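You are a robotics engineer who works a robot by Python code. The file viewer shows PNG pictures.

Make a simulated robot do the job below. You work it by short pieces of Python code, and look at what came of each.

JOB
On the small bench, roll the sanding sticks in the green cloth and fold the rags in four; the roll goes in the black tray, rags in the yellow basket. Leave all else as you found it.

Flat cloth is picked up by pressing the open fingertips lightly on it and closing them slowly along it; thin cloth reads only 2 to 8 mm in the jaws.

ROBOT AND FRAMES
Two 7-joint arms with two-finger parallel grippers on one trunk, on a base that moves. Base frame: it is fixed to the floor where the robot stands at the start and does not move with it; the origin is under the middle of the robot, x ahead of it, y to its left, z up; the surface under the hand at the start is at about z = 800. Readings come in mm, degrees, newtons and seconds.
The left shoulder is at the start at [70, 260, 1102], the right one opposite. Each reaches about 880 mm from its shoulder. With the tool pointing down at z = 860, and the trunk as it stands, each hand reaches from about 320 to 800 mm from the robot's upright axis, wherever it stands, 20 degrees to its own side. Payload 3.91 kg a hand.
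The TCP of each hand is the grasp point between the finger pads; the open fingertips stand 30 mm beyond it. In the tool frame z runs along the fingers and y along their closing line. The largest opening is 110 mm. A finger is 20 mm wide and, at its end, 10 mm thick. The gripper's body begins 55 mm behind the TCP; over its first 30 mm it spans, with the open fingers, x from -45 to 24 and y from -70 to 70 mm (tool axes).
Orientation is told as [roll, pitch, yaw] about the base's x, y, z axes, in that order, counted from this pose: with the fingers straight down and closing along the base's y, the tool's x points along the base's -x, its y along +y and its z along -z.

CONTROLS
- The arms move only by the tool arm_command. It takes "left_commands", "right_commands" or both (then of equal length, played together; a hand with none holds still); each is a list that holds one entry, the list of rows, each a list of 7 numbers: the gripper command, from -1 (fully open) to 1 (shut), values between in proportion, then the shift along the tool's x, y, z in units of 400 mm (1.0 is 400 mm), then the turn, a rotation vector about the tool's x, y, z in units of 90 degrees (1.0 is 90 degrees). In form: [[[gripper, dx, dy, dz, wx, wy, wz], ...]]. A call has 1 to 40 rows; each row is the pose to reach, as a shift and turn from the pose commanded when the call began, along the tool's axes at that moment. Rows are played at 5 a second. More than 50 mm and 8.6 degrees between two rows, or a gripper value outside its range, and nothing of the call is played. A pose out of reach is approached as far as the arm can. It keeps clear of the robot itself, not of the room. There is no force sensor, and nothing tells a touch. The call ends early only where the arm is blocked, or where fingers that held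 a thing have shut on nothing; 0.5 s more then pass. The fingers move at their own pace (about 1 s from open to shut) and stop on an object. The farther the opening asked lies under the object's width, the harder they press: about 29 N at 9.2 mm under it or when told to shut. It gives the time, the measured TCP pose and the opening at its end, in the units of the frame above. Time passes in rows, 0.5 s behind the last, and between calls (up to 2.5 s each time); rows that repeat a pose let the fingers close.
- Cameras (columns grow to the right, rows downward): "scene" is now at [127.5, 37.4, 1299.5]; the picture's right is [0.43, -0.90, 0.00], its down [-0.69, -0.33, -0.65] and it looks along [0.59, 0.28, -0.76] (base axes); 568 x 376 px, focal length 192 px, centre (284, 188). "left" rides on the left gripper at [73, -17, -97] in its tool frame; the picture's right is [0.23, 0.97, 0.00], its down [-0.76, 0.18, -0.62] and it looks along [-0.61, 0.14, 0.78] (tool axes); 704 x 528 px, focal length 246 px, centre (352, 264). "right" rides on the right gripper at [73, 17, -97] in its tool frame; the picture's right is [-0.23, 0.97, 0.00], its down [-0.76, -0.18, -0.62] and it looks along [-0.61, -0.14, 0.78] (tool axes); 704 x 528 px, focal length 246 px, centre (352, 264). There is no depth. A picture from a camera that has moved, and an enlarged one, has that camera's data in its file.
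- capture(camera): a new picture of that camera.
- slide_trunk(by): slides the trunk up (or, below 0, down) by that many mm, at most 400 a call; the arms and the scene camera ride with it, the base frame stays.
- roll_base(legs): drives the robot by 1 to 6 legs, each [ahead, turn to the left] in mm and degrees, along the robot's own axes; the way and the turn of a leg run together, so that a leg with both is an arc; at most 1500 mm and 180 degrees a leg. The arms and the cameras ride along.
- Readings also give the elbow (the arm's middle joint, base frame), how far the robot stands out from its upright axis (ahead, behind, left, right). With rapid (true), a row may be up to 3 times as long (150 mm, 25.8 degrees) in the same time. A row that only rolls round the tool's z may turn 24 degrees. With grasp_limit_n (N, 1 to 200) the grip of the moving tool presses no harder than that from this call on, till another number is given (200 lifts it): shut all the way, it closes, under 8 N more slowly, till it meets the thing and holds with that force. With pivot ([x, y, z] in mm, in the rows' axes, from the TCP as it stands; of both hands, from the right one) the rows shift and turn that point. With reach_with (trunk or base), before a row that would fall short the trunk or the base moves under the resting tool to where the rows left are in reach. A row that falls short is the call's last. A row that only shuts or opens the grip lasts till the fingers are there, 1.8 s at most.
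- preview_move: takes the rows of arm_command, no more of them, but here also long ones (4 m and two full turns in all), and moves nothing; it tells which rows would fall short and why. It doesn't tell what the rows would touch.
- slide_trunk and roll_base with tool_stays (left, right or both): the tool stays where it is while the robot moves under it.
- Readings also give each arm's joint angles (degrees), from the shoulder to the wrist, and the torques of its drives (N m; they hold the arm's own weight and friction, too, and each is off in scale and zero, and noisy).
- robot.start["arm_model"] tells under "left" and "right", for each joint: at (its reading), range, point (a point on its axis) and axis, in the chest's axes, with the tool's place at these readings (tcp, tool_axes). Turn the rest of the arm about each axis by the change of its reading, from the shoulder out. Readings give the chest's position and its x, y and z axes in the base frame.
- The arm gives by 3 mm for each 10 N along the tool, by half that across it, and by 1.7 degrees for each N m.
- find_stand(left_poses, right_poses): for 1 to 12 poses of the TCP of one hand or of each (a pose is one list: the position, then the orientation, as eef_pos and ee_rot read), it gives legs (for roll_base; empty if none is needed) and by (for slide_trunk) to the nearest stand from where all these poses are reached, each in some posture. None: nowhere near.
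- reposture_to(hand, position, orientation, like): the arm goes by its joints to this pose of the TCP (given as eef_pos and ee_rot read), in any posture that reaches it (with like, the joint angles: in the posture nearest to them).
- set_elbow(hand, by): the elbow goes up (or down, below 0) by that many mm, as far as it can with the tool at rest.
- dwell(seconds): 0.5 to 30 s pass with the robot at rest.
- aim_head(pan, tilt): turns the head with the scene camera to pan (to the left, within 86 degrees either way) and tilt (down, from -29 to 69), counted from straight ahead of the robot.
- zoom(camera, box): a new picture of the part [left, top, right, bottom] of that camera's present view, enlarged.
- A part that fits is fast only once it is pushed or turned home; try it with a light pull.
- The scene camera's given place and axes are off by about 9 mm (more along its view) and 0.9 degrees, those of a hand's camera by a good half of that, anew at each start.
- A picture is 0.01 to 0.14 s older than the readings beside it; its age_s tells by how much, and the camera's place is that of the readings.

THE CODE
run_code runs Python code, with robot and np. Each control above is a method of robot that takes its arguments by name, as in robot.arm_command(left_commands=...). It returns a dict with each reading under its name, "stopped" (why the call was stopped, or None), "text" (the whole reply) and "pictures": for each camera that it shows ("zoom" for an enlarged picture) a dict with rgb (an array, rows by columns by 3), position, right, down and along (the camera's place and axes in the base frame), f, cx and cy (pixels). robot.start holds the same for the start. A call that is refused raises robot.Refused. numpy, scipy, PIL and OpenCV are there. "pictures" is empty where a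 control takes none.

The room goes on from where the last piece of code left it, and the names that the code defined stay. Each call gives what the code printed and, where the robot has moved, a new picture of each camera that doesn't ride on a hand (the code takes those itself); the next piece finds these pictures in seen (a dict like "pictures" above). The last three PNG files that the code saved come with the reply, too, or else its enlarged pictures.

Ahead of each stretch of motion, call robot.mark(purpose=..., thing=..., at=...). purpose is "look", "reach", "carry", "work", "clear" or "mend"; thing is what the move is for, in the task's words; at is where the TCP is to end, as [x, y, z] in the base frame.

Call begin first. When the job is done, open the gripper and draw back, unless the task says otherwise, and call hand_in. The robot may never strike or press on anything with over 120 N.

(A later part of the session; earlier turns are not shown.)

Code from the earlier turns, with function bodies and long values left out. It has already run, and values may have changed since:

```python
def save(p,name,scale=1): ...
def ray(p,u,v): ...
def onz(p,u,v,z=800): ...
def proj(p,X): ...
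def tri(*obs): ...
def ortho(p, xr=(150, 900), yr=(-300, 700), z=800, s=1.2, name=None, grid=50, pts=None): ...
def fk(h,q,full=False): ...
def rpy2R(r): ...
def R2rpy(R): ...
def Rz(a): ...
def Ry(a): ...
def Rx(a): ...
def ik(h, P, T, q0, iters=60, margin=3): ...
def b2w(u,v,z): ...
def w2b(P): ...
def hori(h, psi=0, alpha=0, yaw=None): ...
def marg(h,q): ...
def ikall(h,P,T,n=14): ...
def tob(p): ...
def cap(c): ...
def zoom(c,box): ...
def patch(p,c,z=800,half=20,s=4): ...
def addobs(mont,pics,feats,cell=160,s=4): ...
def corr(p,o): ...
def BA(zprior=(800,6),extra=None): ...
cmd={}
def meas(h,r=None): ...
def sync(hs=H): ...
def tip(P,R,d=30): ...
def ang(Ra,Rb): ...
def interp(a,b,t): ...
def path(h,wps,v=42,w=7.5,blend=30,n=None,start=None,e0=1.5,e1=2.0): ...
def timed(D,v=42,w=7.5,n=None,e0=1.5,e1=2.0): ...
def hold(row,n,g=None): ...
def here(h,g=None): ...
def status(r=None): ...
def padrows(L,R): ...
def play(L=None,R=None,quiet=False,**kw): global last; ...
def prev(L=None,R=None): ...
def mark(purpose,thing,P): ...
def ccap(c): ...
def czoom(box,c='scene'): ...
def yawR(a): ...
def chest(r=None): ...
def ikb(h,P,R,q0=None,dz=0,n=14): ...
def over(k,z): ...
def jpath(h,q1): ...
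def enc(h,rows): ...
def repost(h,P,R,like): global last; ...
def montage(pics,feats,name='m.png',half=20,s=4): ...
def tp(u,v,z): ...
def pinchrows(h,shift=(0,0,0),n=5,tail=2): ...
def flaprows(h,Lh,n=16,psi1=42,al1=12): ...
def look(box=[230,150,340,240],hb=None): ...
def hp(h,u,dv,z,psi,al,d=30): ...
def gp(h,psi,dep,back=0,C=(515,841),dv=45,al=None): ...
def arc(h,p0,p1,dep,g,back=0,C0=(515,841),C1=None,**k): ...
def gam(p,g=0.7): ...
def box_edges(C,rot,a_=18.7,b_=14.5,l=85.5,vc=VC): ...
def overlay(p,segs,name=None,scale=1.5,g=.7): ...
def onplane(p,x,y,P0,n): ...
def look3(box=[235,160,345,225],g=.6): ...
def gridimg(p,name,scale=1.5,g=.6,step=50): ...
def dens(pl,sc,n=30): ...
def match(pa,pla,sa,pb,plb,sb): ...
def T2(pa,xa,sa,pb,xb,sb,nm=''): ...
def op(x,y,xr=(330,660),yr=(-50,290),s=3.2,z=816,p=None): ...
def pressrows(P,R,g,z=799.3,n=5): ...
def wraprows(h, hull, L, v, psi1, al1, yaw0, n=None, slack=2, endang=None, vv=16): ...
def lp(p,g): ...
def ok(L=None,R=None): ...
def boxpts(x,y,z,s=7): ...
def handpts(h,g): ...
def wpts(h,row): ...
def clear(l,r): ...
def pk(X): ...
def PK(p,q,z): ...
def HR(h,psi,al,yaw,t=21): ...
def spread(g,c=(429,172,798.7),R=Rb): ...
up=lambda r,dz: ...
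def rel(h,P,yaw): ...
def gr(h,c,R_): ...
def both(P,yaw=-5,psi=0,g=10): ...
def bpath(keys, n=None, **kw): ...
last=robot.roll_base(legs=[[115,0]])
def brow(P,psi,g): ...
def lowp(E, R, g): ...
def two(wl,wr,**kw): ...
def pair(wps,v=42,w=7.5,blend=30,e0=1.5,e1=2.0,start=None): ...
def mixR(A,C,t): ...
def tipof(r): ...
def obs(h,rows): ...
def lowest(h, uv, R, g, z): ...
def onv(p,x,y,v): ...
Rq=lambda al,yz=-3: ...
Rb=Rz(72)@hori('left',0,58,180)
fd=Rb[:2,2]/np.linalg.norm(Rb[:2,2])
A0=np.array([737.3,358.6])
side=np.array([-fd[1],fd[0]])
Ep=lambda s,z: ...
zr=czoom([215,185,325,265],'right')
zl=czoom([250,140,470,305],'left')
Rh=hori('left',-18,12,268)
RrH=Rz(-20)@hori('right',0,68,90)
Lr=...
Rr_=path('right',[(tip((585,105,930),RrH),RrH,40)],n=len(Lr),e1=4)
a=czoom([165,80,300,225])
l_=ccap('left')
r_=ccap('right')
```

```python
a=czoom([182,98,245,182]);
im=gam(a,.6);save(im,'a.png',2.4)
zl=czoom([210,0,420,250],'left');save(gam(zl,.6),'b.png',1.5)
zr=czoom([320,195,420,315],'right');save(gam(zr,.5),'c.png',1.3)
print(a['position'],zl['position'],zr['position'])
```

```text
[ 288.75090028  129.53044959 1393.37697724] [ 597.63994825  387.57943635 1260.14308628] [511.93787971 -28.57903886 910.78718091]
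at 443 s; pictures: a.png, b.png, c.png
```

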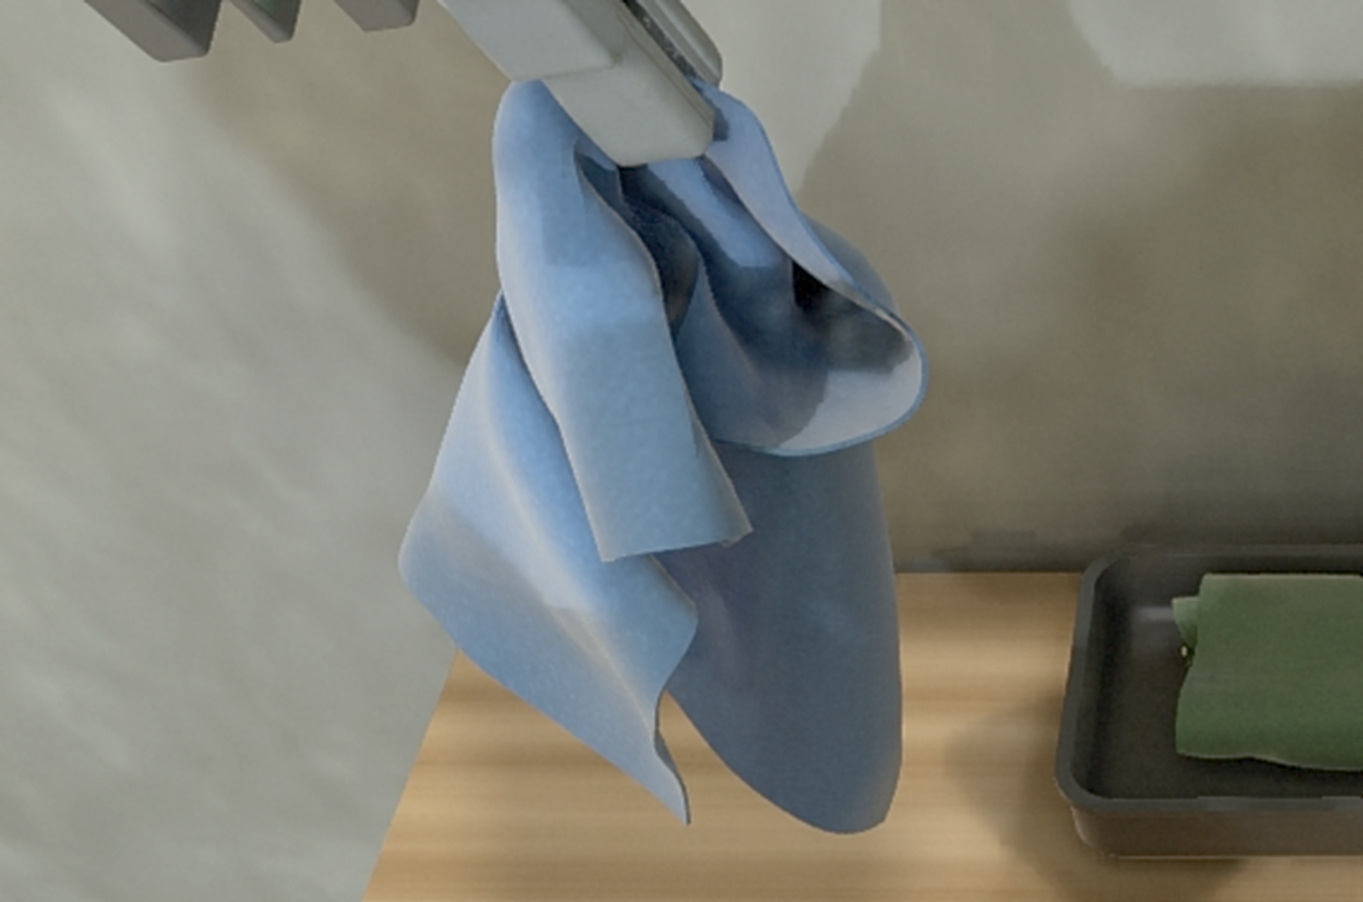

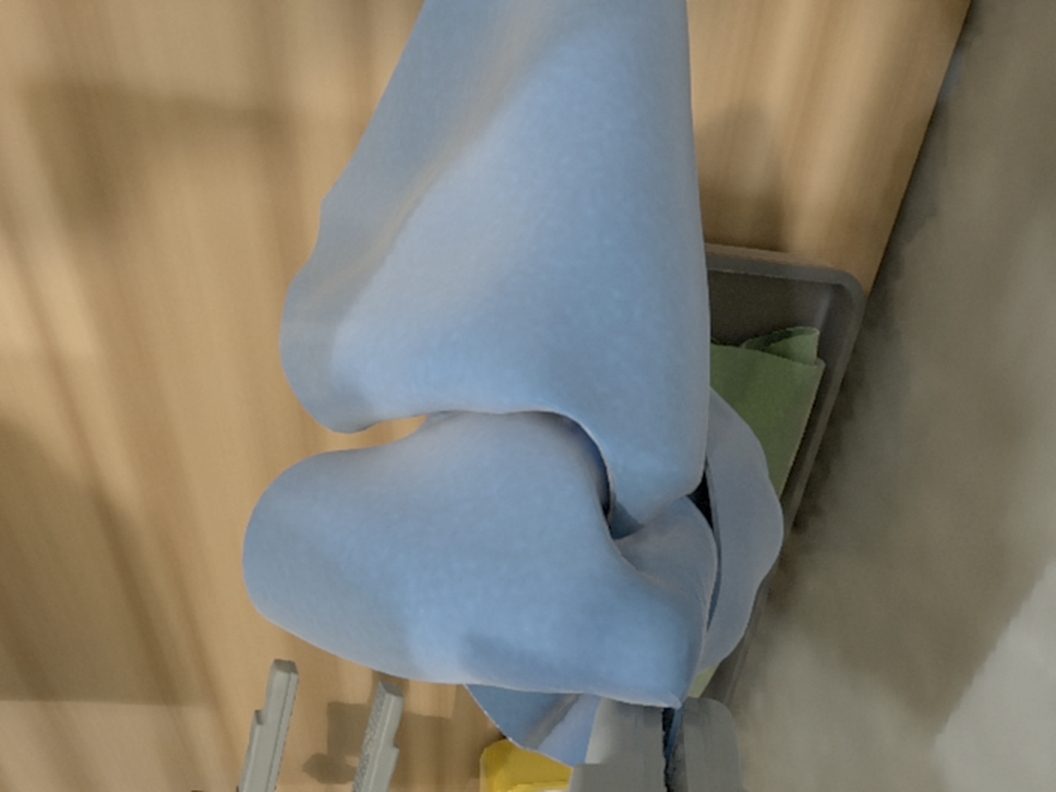

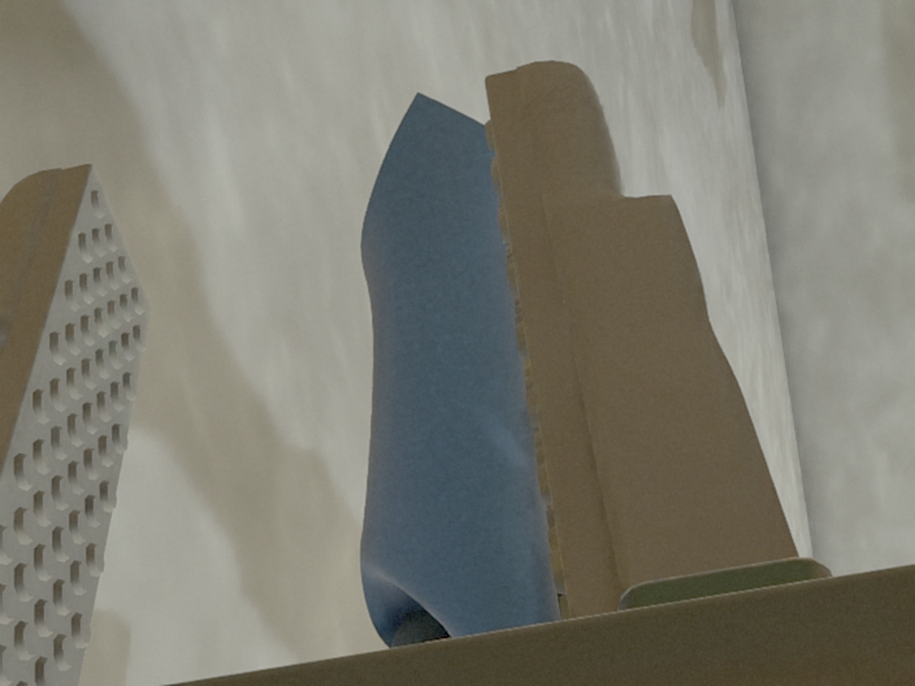

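```python
T2(a,(870,830),2.4,zr,(418,93),1.3,'B?')
RrH2=Rz(-25)@hori('right',0,80,90)
Rr_=path('right',[(tip((575,185,1062),RrH2),RrH2,40)],v=36)
print(obs('right',Rr_),min(clear(here('left'),r) for r in Rr_));ok(None,Rr_)
mark('reach','blue rag: neighbouring corner',Rr_[-1][0])
play(None,Rr_)
a=czoom([182,98,255,182]);save(gam(a,.6),'a.png',2.4)
r_=ccap('right');save(gam(r_,.5),'c.png',1.6)
```

```text
B? [652.2 300.  936.1] 1.9
{'tray': 163.3, 'bench': 91.6, 'wall': 267.6, 'rwall': 472.5, 'bk_front': 126.0, 'bk_back': 277.1, 'bk_left': 126.0, 'bk_right': 236.4} 138.30249224726958
6 rows: every row is in reach
NOTE ["right joints allow a turn about the tool's z of: [110.0, -250.0]"]
left tip [ 649.4  284.7 1159.2] dev [-0.7 -0.1 -0.9] 0.5 gap 2.2 q [133, 33, -100, 121, -69, 20, 88] elb [ 477.  575. 1426.]
right tip [ 574.8  184.  1062.3] dev [-0.2 -1.   0.2] 0.5 gap 40.3 q [63, 35, -84, 142, -5, -44, 71] elb [ 535. -316. 1057.]
t 444.6 stopped None chest z 1202.9
at 446 s; pictures: scene, a.png, c.png
```

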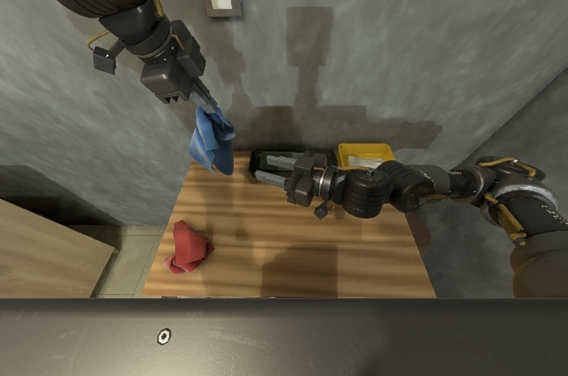

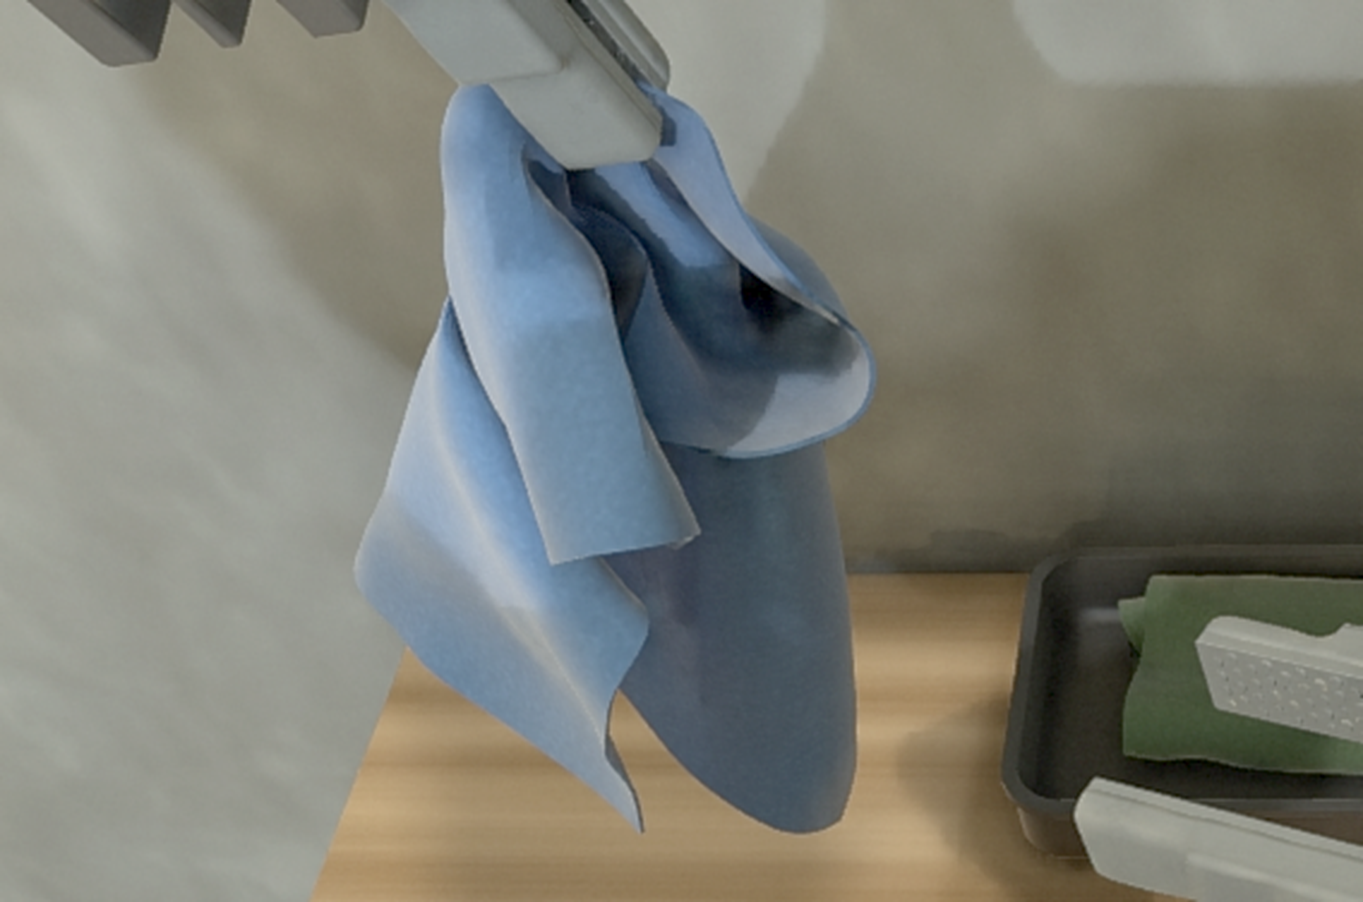

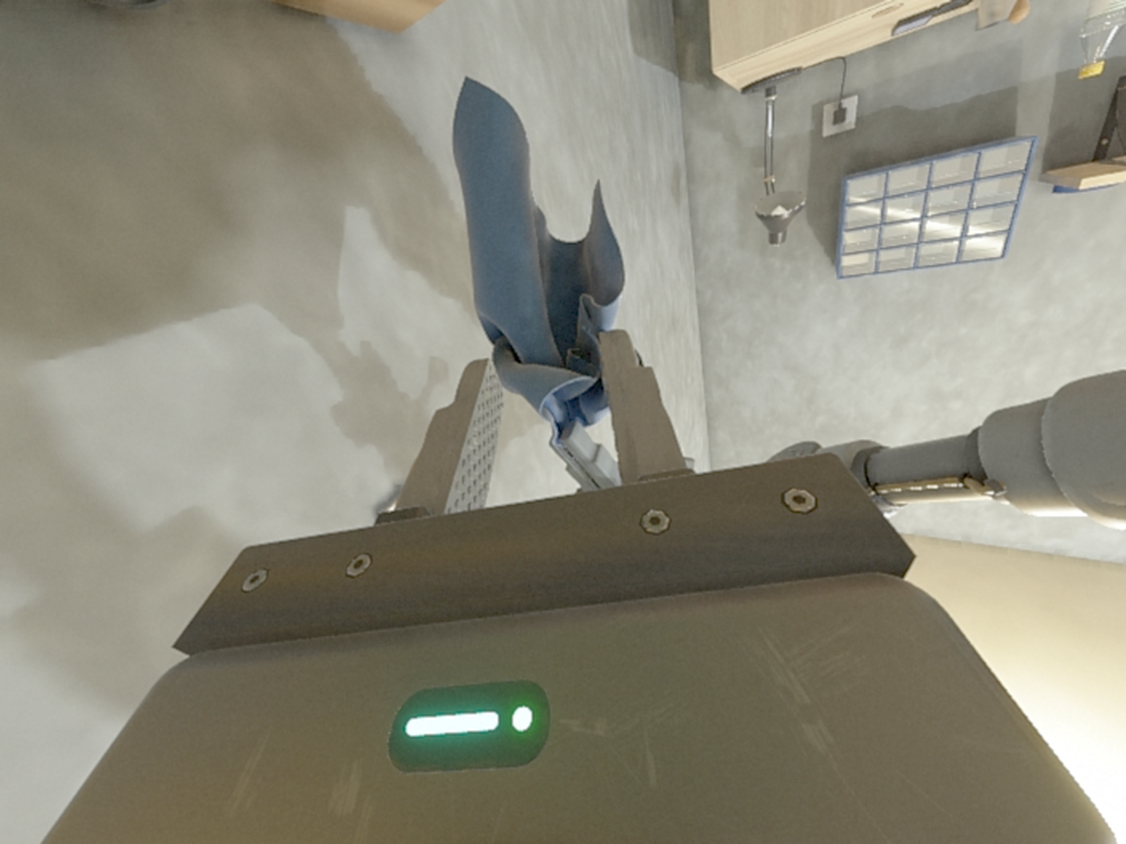

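```python
zr=czoom([290,100,430,290],'right');save(gam(zr,.45),'c.png',2)
T2(a,(642,832),2.4,r_,(599,180),1.6,'C');T2(a,(835,828),2.4,r_,(466,77),1.6,'B')
for q in [(700,535),(555,565),(680,548),(875,375),(650,620)]:
    o,d=ray(a,q[0]/2.4,q[1]/2.4);print(q,[(round(z),(proj(zr,o+d*(z-o[2])/d[2])*2).round()) for z in (1020,1050,1080,1110)])
```

```text
C [ 597.7  318.7 1001.9] 0.0
B [652.1 294.9 937.3] 1.5
(700, 535) [(1020, array([428., 282.])), (1050, array([557., 427.])), (1080, array([699., 587.])), (1110, array([856., 764.]))]
(555, 565) [(1020, array([558., 243.])), (1050, array([674., 380.])), (1080, array([803., 532.])), (1110, array([946., 702.]))]
(680, 548) [(1020, array([458., 274.])), (1050, array([585., 419.])), (1080, array([726., 579.])), (1110, array([881., 756.]))]
(875, 375) [(1020, array([ 98., 372.])), (1050, array([236., 511.])), (1080, array([388., 665.])), (1110, array([557., 835.]))]
(650, 620) [(1020, array([565., 246.])), (1050, array([694., 398.])), (1080, array([835., 565.])), (1110, array([991., 749.]))]
at 446 s; pictures: c.png
```

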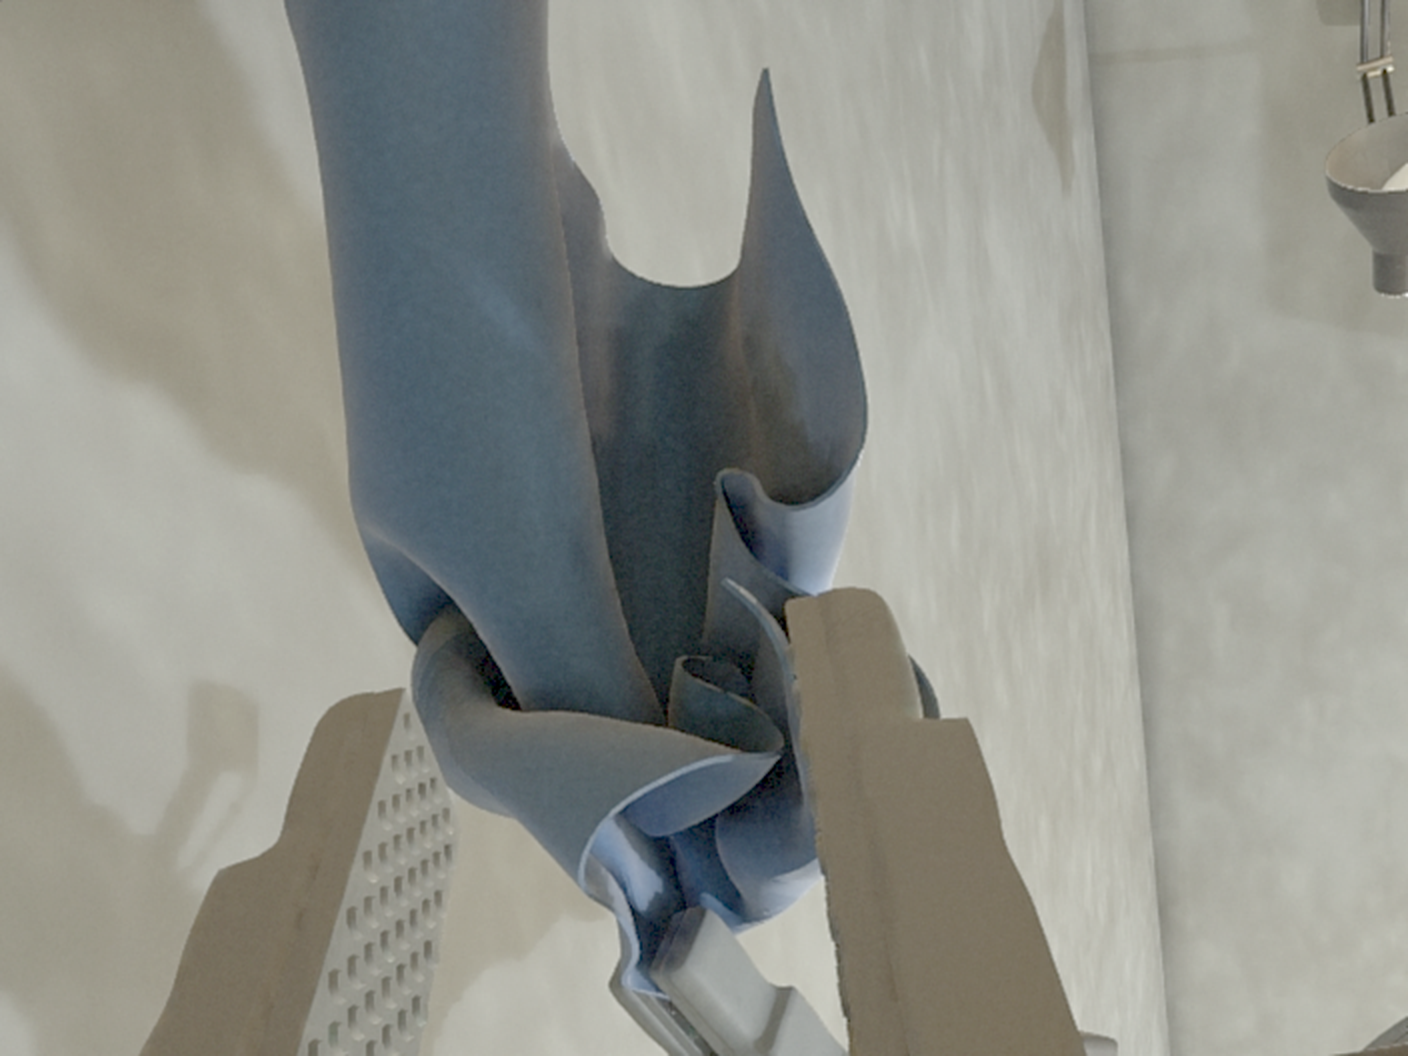

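```python
T2(a,(700,535),2.4,zr,(727,580),2,'D');T2(a,(680,548),2.4,zr,(727,580),2,'D2')
print('D up edge');match(zr,[(745,596),(765,620),(785,655),(795,700)],2,a,[(700,535),(685,490),(660,440),(635,390),(615,320),(603,260),(570,215),(530,180)],2.4)
print('C edge1');match(zr,[(775,130),(800,200),(840,290),(866,400),(850,475),(800,505)],2,a,[(642,832),(630,785),(605,745),(612,695),(648,640),(645,610),(610,565)],2.4)
print('C edge2');match(zr,[(752,130),(745,230),(720,280)],2,a,[(642,832),(570,770),(490,710),(410,650),(360,590)],2.4)
```

```text
D [ 614.6  286.9 1080.7] 2.4
D2 [ 614.   290.  1080.2] 0.0
D up edge
(np.float64(745.0), np.float64(596.0)) [ 611.1  285.4 1083.8] 5.2 (700, 535)
(np.float64(765.0), np.float64(620.0)) [ 607.   283.4 1087.9] 5.0 (700, 535)
(np.float64(785.0), np.float64(655.0)) [ 602.2  280.5 1093.3] 3.5 (700, 535)
(np.float64(795.0), np.float64(700.0)) [ 598.9  277.4 1099.7] 0.1 (698, 530)
C edge1
(np.float64(775.0), np.float64(130.0)) [ 601.4  319.1 1010.4] 0.2 (633, 798)
(np.float64(800.0), np.float64(200.0)) [ 597.8  316.4 1021.9] 0.0 (626, 778)
(np.float64(840.0), np.float64(290.0)) [ 592.1  313.7 1037.3] 0.0 (611, 754)
(np.float64(866.0), np.float64(400.0)) [ 588.1  307.4 1055.4] 0.1 (609, 715)
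(np.float64(850.0), np.float64(475.0)) [ 590.7  300.4 1066.5] 0.1 (628, 671)
(np.float64(800.0), np.float64(505.0)) [ 599.9  297.3 1069.9] 0.1 (647, 629)
C edge2
(np.float64(752.0), np.float64(130.0)) [ 616.7  344.4 1009.1] 0.0 (546, 752)
(np.float64(745.0), np.float64(230.0)) [ 638.9  380.7 1027.7] 0.1 (395, 632)
(np.float64(720.0), np.float64(280.0)) [ 648.2  387.5 1035.9] 5.2 (360, 590)
at 446 s; pictures: none, as the robot has not moved
```

```python
RrG=Rz(-37)@hori('right',0,88,90)
Tg=np.array([606.5,331.5,1012.5]);fz=RrG[:,2]
Rr_=path('right',[(tip(Tg-fz*60,RrG),RrG,26),(tip(Tg,RrG),RrG,26)],v=28,blend=25,e1=2.5)
print(obs('right',Rr_),min(clear(here('left'),r) for r in Rr_));ok(None,Rr_)
mark('reach','blue rag: free hanging corner',Rr_[-1][0])
play(None,Rr_)
a=czoom([182,120,255,200]);save(gam(a,.6),'a.png',1.8)
zr=czoom([240,150,460,315],'right');save(gam(zr,.45),'c.png',1.4)
```

```text
{'tray': 204.4, 'bench': 121.2, 'wall': 267.9, 'rwall': 550.3, 'bk_front': 237.3, 'bk_back': 364.1, 'bk_left': 237.3, 'bk_right': 334.8} 119.57269913955096
9 rows: every row is in reach
NOTE ["right joints allow a turn about the tool's z of: [130.0, -210.0]"]
left tip [ 649.5  285.2 1159.1] dev [-0.6  0.4 -1. ] 0.5 gap 2.2 q [133, 33, -100, 121, -69, 19, 88] elb [ 477.  575. 1426.]
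right tip [ 607.7  331.2 1012.6] dev [ 1.1 -0.2  0.2] 0.3 gap 26.2 q [29, 2, -72, 118, 21, -44, 16] elb [ 430. -112.  876.]
t 448.0 stopped None chest z 1203.0
at 448 s; pictures: scene, a.png, c.png
```

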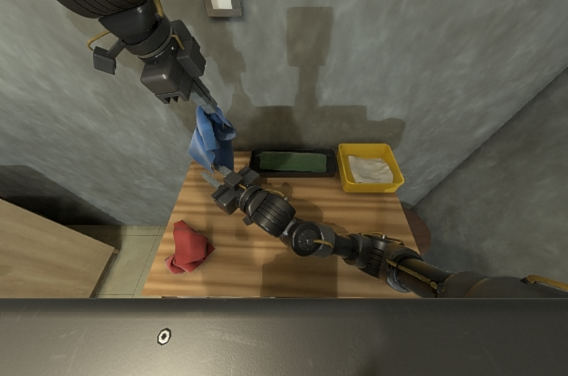

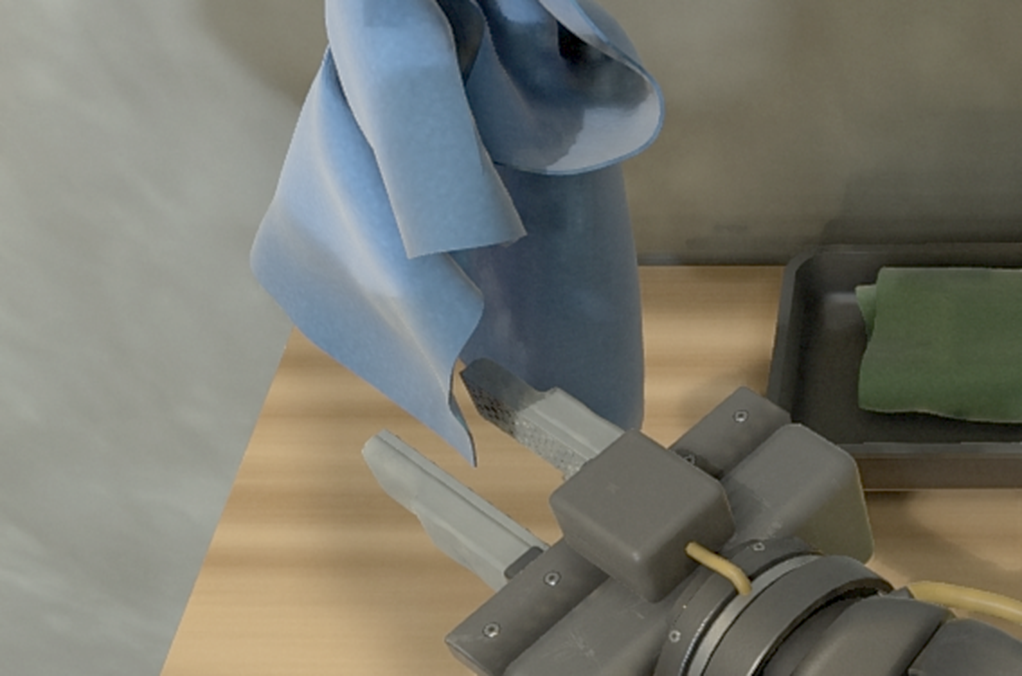

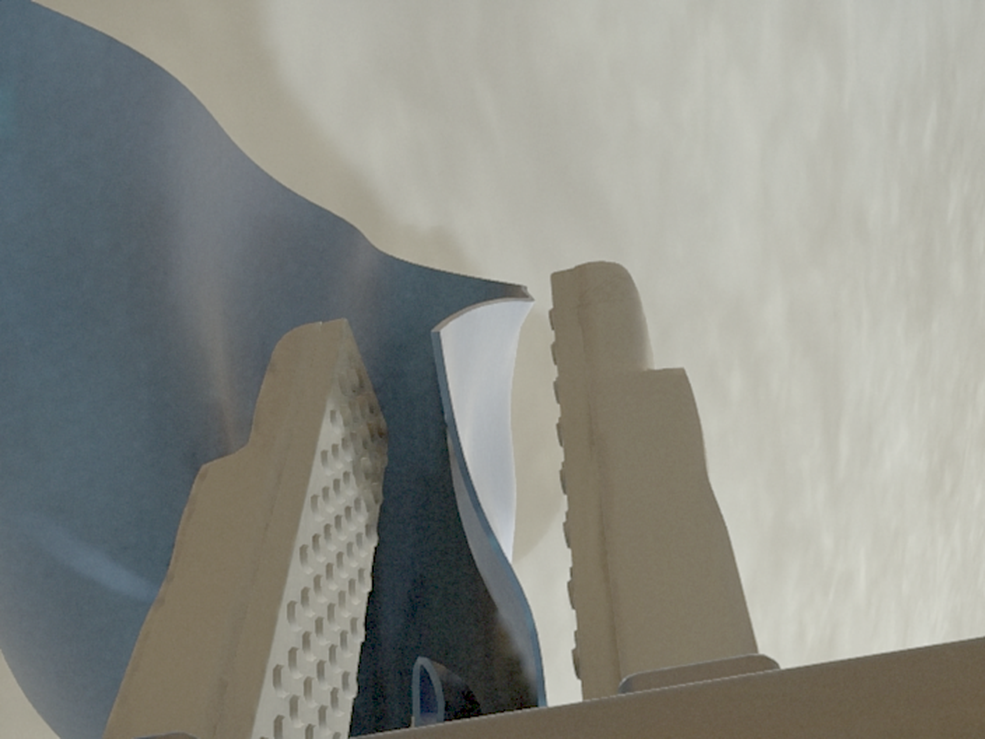

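```python
C_=T2(a,(474,465),1.8,zr,(432,332),1.4,'C');P,R=meas('right');print((C_-P)@R-[0,0,30])
am=robot.start['arm_model']
from scipy.spatial.transform import Rotation as Rot
def fk(h,q):
    m=am[h];pts=[np.array(p,float) for p in m['point']]+[np.array(m['tcp'],float)];ax=[np.array(x,float)/np.linalg.norm(x) for x in m['axis']];T=np.array(m['tool_axes'],float).T
    for i in range(7):
        Q=Rot.from_rotvec(ax[i]*np.radians(q[i]-m['at'][i])).as_matrix()
        for j in range(i+1,8): pts[j]=pts[i]+Q@(pts[j]-pts[i])
        for j in range(i+1,7): ax[j]=Q@ax[j]
        T=Q@T
    return pts,T
print({k:v for k,v in last.items() if 'chest' in k})
sc=ccap('scene');save(gam(czoom([220,160,568,310]),.7),'a.png',2)
```

```text
C [ 599.4  320.4 1002.3] 0.6
[ 10.79748917   0.04291113 -13.26675065]
{'chest position': [132.9, 162.0, 1203.0], 'chest axes': [[0.9735, 0.2285, -0.0002], [-0.2285, 0.9735, -0.0002], [0.0002, 0.0003, 1.0]]}
at 448 s; pictures: a.png
```

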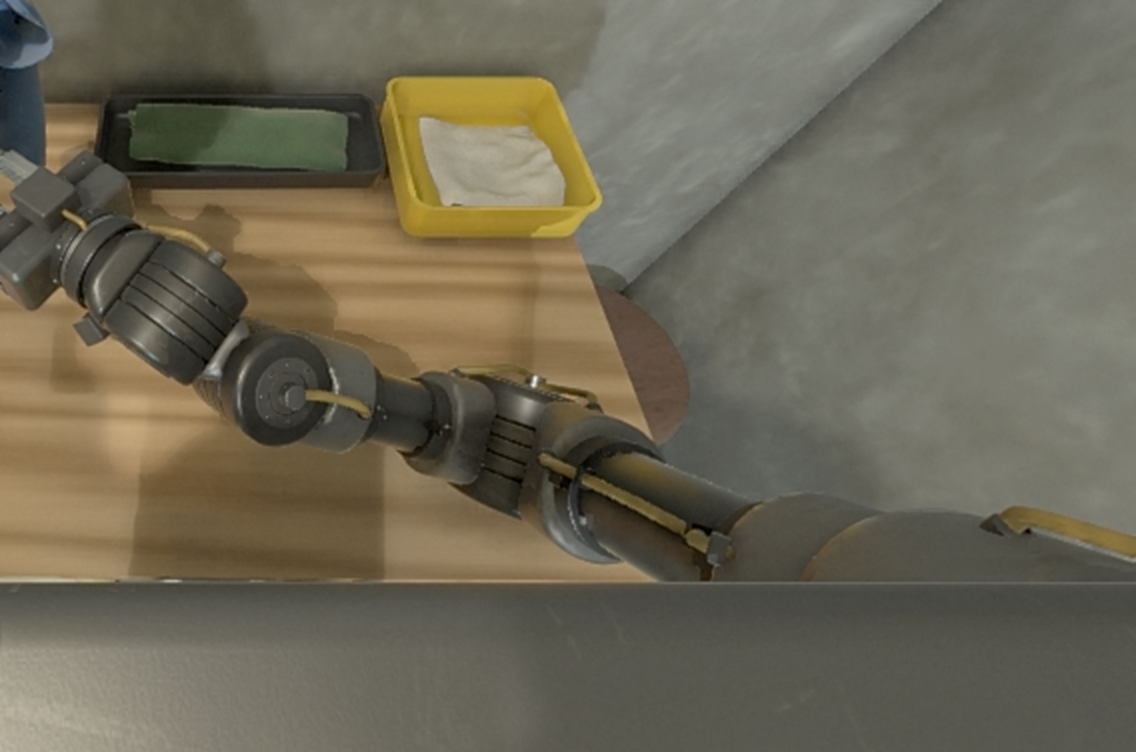

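```python
P0=cmd['right'][0]
Rr_=[(P0+fz*4,RrG,16),(P0+fz*5,RrG,6),(P0+fz*5,RrG,0),(P0+fz*5,RrG,0)]
try: play(None,Rr_)
except RuntimeError as e: print(e)
RrV=hori('right',-16,4,90)
Rl1=hori('left',-14,30,268)
Lr,Rr_=pair([((645,375,1120),Rl1,(612,250,1100),mixR(RrG,RrV,.4))],v=34,e1=.5)
n0=len(Lr)
r2=path('right',[(tip((625,130,1175),RrV),RrV,0)],start=Rr_[-1],v=36,e0=.5,e1=4)
Rl2=Rz(15)@hori('left',0,62,270)
l2=[(Lr[-1][0],Rl1,26)]+path('left',[(tip((610,345,1010),Rl2),Rl2,30)],start=(Lr[-1][0],Rl1,26),n=len(r2)-1,e0=2)
Lr+=l2;Rr_+=r2
o,n=padrows(Lr,Rr_)
print([round(clear(l,r)) for l,r in zip(o['left'],o['right'])],obs('left',Lr));ok(Lr,Rr_)
```

```text
NOTE ["right joints allow a turn about the tool's z of: [120.0, -220.0]"]
left tip [ 649.5  285.1 1159.2] dev [-0.6  0.3 -0.9] 0.5 gap 2.2 q [133, 33, -100, 121, -69, 19, 88] elb [ 477.  575. 1426.]
right tip [ 610.2  334.7 1013.1] dev [ 0.6 -0.7  0.8] 0.3 gap 1.9 q [30, 2, -72, 117, 20, -44, 16] elb [ 433. -108.  878.]
t 449.3 stopped None chest z 1203.0
[109, 96, 84, 79, 92, 112, 119, 132, 144, 159, 177, 198, 218, 234, 245, 249] {'tray': 214.6, 'bench': 178.4, 'wall': 194.2, 'rwall': 939.0, 'bk_front': 444.3, 'bk_back': 506.2, 'bk_left': 444.3, 'bk_right': 625.2}
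16 rows: every row is in reach
at 449 s; pictures: scene
```

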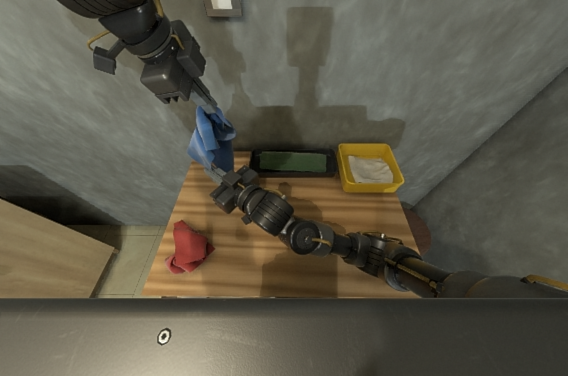

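```python
mark('mend','blue rag: hang it from one clean corner',Rr_[-1][0])
try: play(Lr,Rr_)
except RuntimeError as e: print(e)
a=czoom([200,80,350,230]);save(gam(a,.7),'a.png',2.2)
l_=ccap('left');save(gam(l_,.55),'b.png',1.4)
r_=ccap('right');save(gam(r_,.6),'c.png',1.4)
```

```text
NOTE ["left joints allow a turn about the tool's z of: [240.0, -100.0]", "right joints allow a turn about the tool's z of: [60.0, -290.0]"]
left tip [ 609.9  345.2 1009.4] dev [-0.2  0.2 -0.7] 0.3 gap 30.2 q [94, 74, -108, 127, -20, 17, 72] elb [ 359.  748. 1203.]
right tip [ 625.6  128.5 1174.1] dev [ 0.7 -1.6 -0.9] 0.3 gap 1.9 q [138, 6, -100, 107, -69, 27, 106] elb [ 497. -133. 1481.]
t 453.4 stopped None chest z 1202.9
at 456 s; pictures: scene, a.png, b.png, c.png
```

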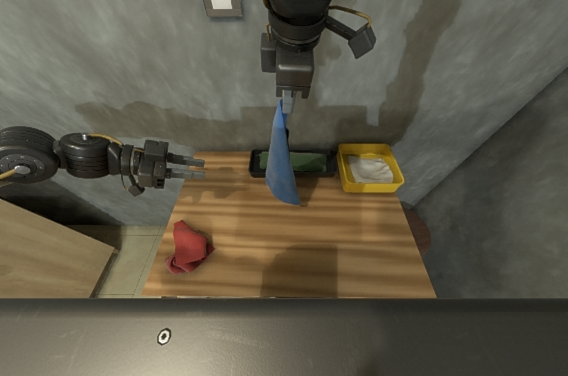

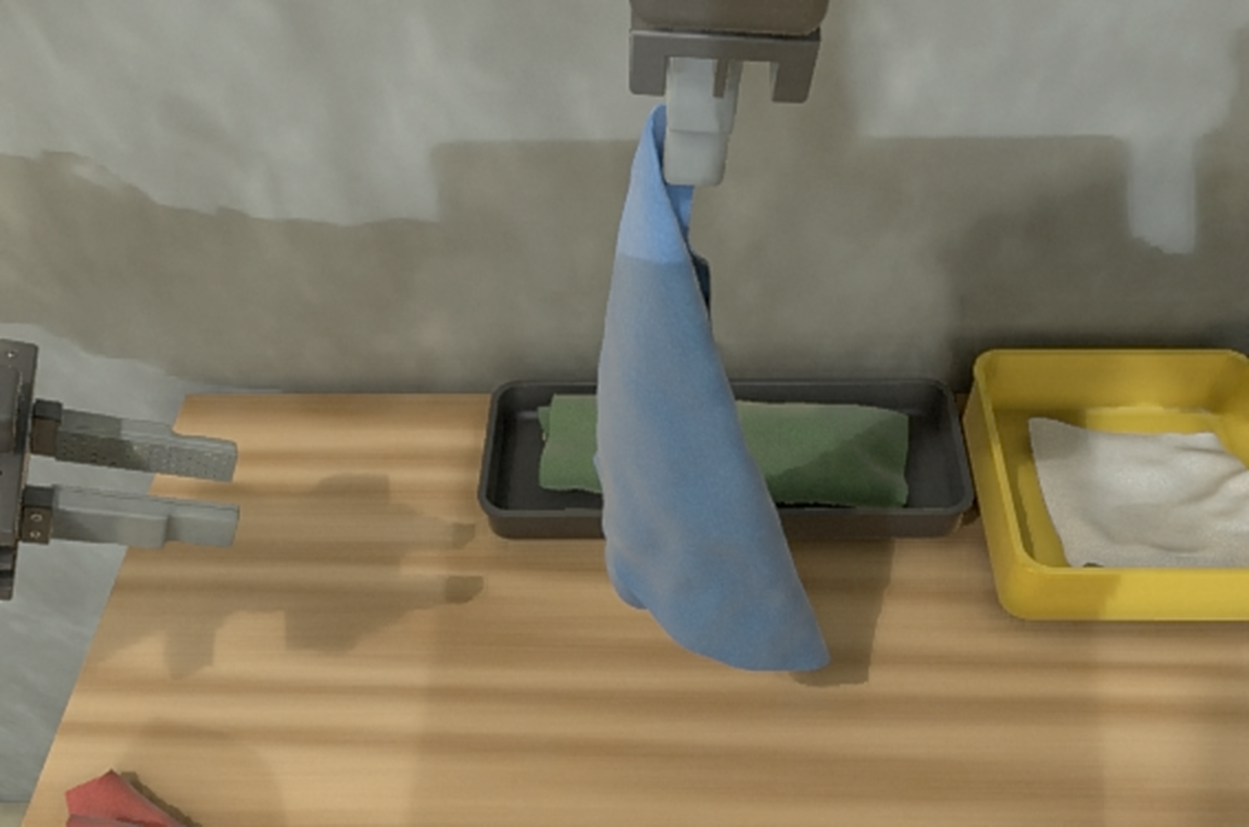

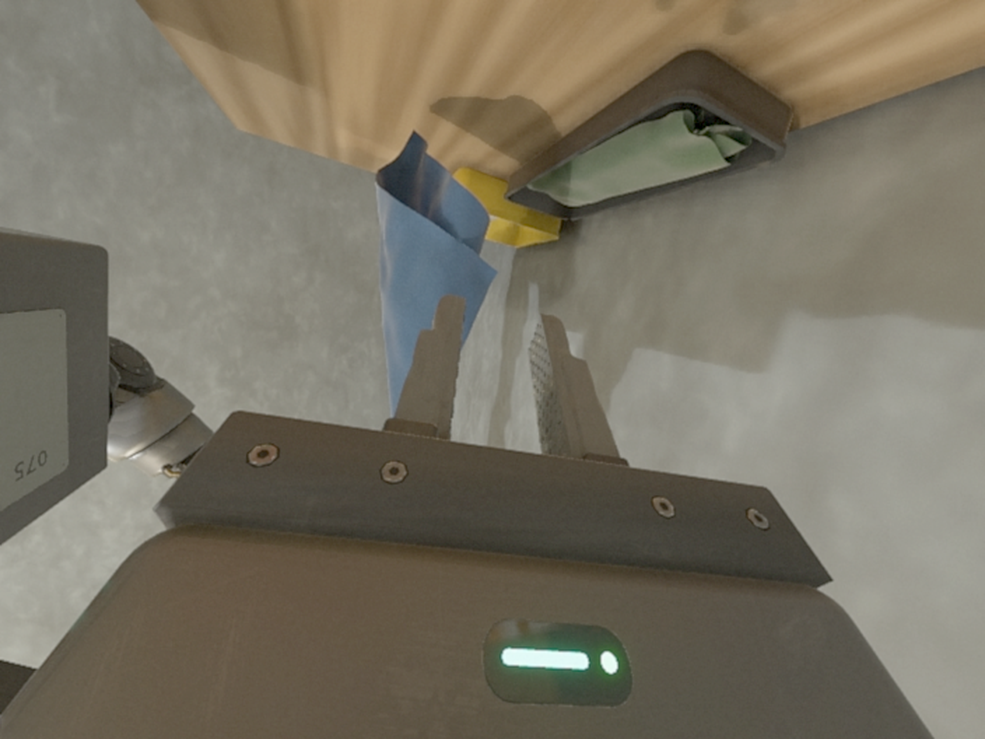

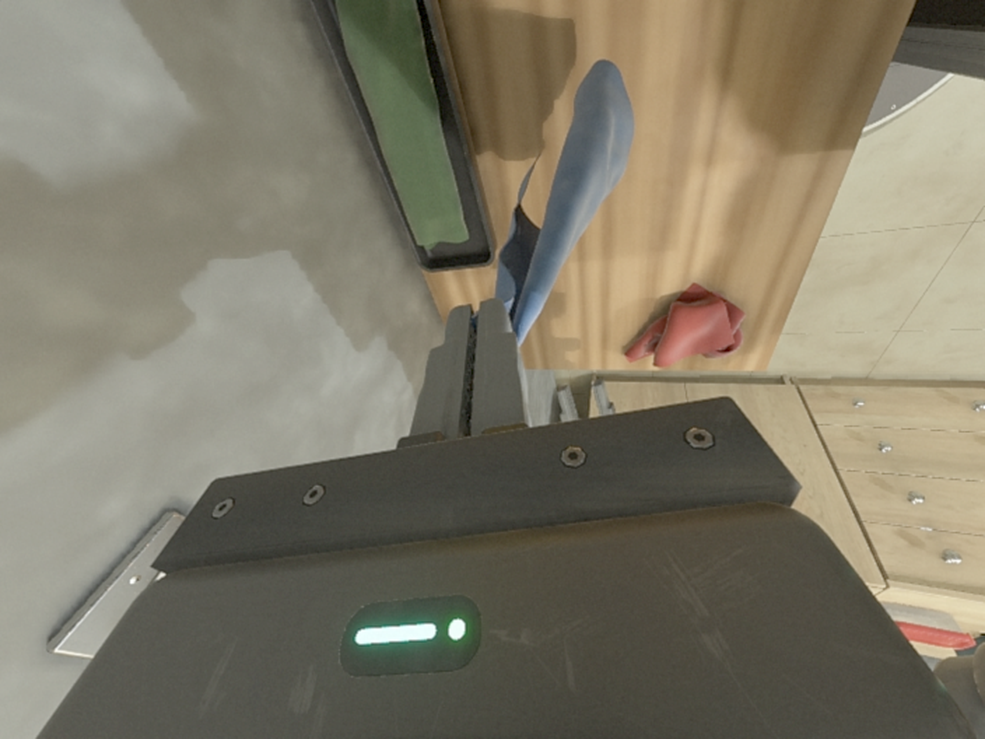

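```python
zl=czoom([250,80,380,260],'left');save(gam(zl,.55),'b.png',1.7)
zr=czoom([330,30,470,260],'right');save(gam(zr,.55),'c.png',1.7)
l_=ccap('left');a=czoom([200,80,350,230])
for q in [(496,272),(440,222),(378,182),(414,131),(490,218),(475,320)]:
    o,d=ray(l_,q[0]/1.4,q[1]/1.4);print(q,[((o+d*(v-o[1])/d[1]).round(),(proj(a,o+d*(v-o[1])/d[1])*2.2).round()) for v in (200,175,150,125)])
```

```text
(496, 272) [(array([660., 200., 973.]), array([559., 469.])), (array([669., 175., 970.]), array([608., 460.])), (array([679., 150., 968.]), array([655., 450.])), (array([688., 125., 965.]), array([701., 441.]))]
(440, 222) [(array([606., 200., 947.]), array([556., 582.])), (array([610., 175., 942.]), array([605., 581.])), (array([615., 150., 937.]), array([654., 579.])), (array([620., 125., 932.]), array([700., 578.]))]
(378, 182) [(array([557., 200., 932.]), array([552., 677.])), (array([558., 175., 926.]), array([602., 683.])), (array([558., 150., 919.]), array([651., 689.])), (array([559., 125., 913.]), array([700., 694.]))]
(414, 131) [(array([577., 200., 891.]), array([562., 684.])), (array([579., 175., 881.]), array([609., 690.])), (array([581., 150., 871.]), array([655., 695.])), (array([583., 125., 862.]), array([699., 701.]))]
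(490, 218) [(array([645., 200., 933.]), array([565., 538.])), (array([654., 175., 926.]), array([611., 533.])), (array([662., 150., 920.]), array([656., 529.])), (array([670., 125., 914.]), array([700., 525.]))]
(475, 320) [(array([ 649.,  200., 1017.]), array([549., 427.])), (array([ 657.,  175., 1018.]), array([601., 413.])), (array([ 666.,  150., 1019.]), array([652., 399.])), (array([ 675.,  125., 1020.]), array([703., 385.]))]
at 460 s; pictures: b.png, c.png
```

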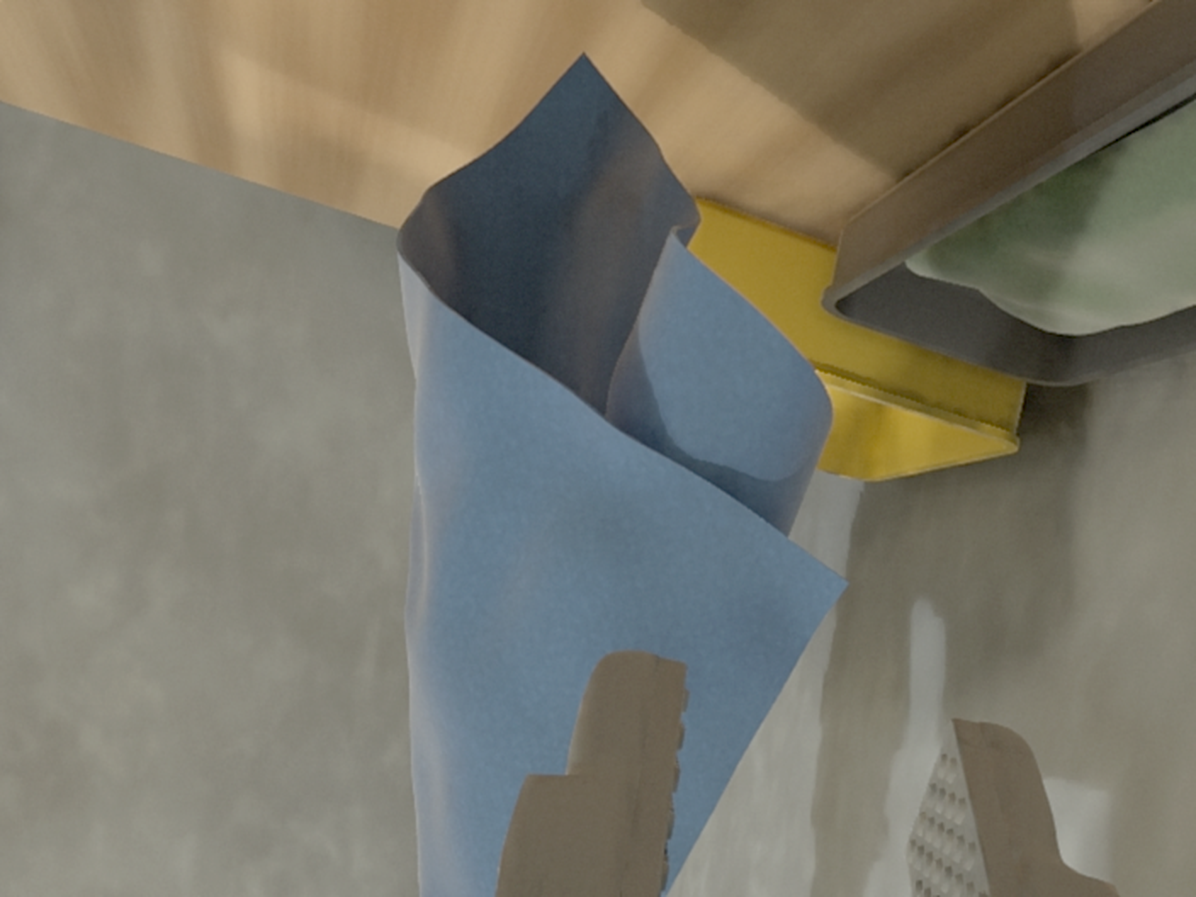

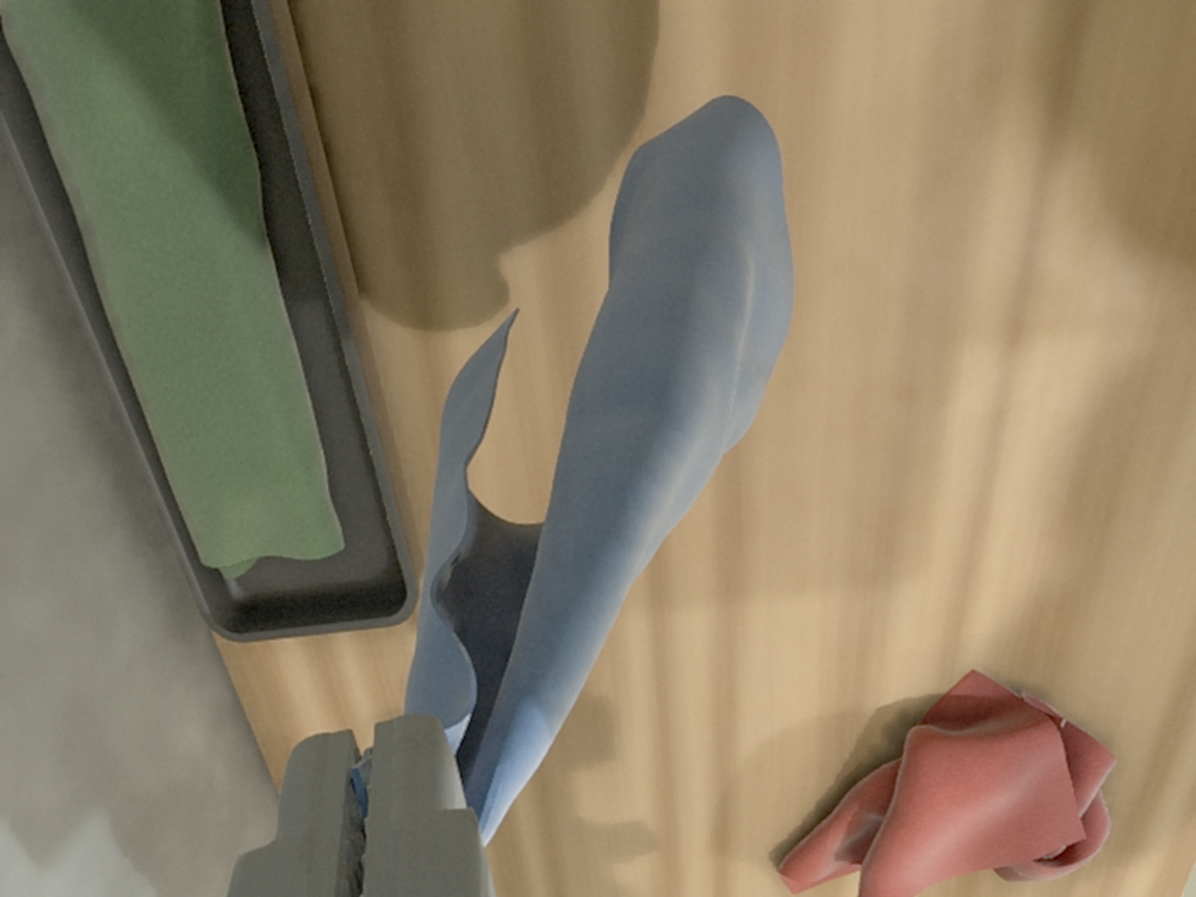

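```python
RrV2=Rz(78)@RrV
Rl3=hori('left',0,84,270)
Lr,Rr_=pair([((586,240,975),Rl3,(625,130,1175),RrV2)],v=30,w=7,e0=2,e1=4)
print([round(clear(l,r)) for l,r in zip(Lr,Rr_)],obs('left',Lr));ok(Lr,Rr_)
mark('reach','blue rag: neighbouring corner',Lr[-1][0])
try: play(Lr,Rr_)
except RuntimeError as e: print(e)
a=czoom([225,130,335,230]);save(gam(a,.7),'a.png',2)
l_=czoom([180,40,520,320],'left');save(gam(l_,.5),'b.png',1.5)
```

```text
[248, 246, 242, 239, 236, 233, 229, 226, 223, 221, 219, 218, 217, 217, 217] {'tray': 159.2, 'bench': 91.9, 'wall': 231.8, 'rwall': 914.0, 'bk_front': 336.0, 'bk_back': 420.3, 'bk_left': 336.0, 'bk_right': 523.5}
15 rows: every row is in reach
NOTE ["left joints allow a turn about the tool's z of: [230.0, -110.0]", "right joints allow a turn about the tool's z of: [150.0, -210.0]"]
left tip [585.4 239.5 974.3] dev [-0.5 -0.5 -0.6] 0.1 gap 30.2 q [74, 58, -109, 117, 5, 30, 60] elb [ 440.  699. 1131.]
right tip [ 624.7  129.  1174.5] dev [-0.3 -1.2 -0.6] 0.5 gap 1.9 q [134, 14, -105, 102, -55, 40, 24] elb [ 513. -186. 1459.]
t 463.5 stopped None chest z 1203.3
at 464 s; pictures: scene, a.png, b.png
```

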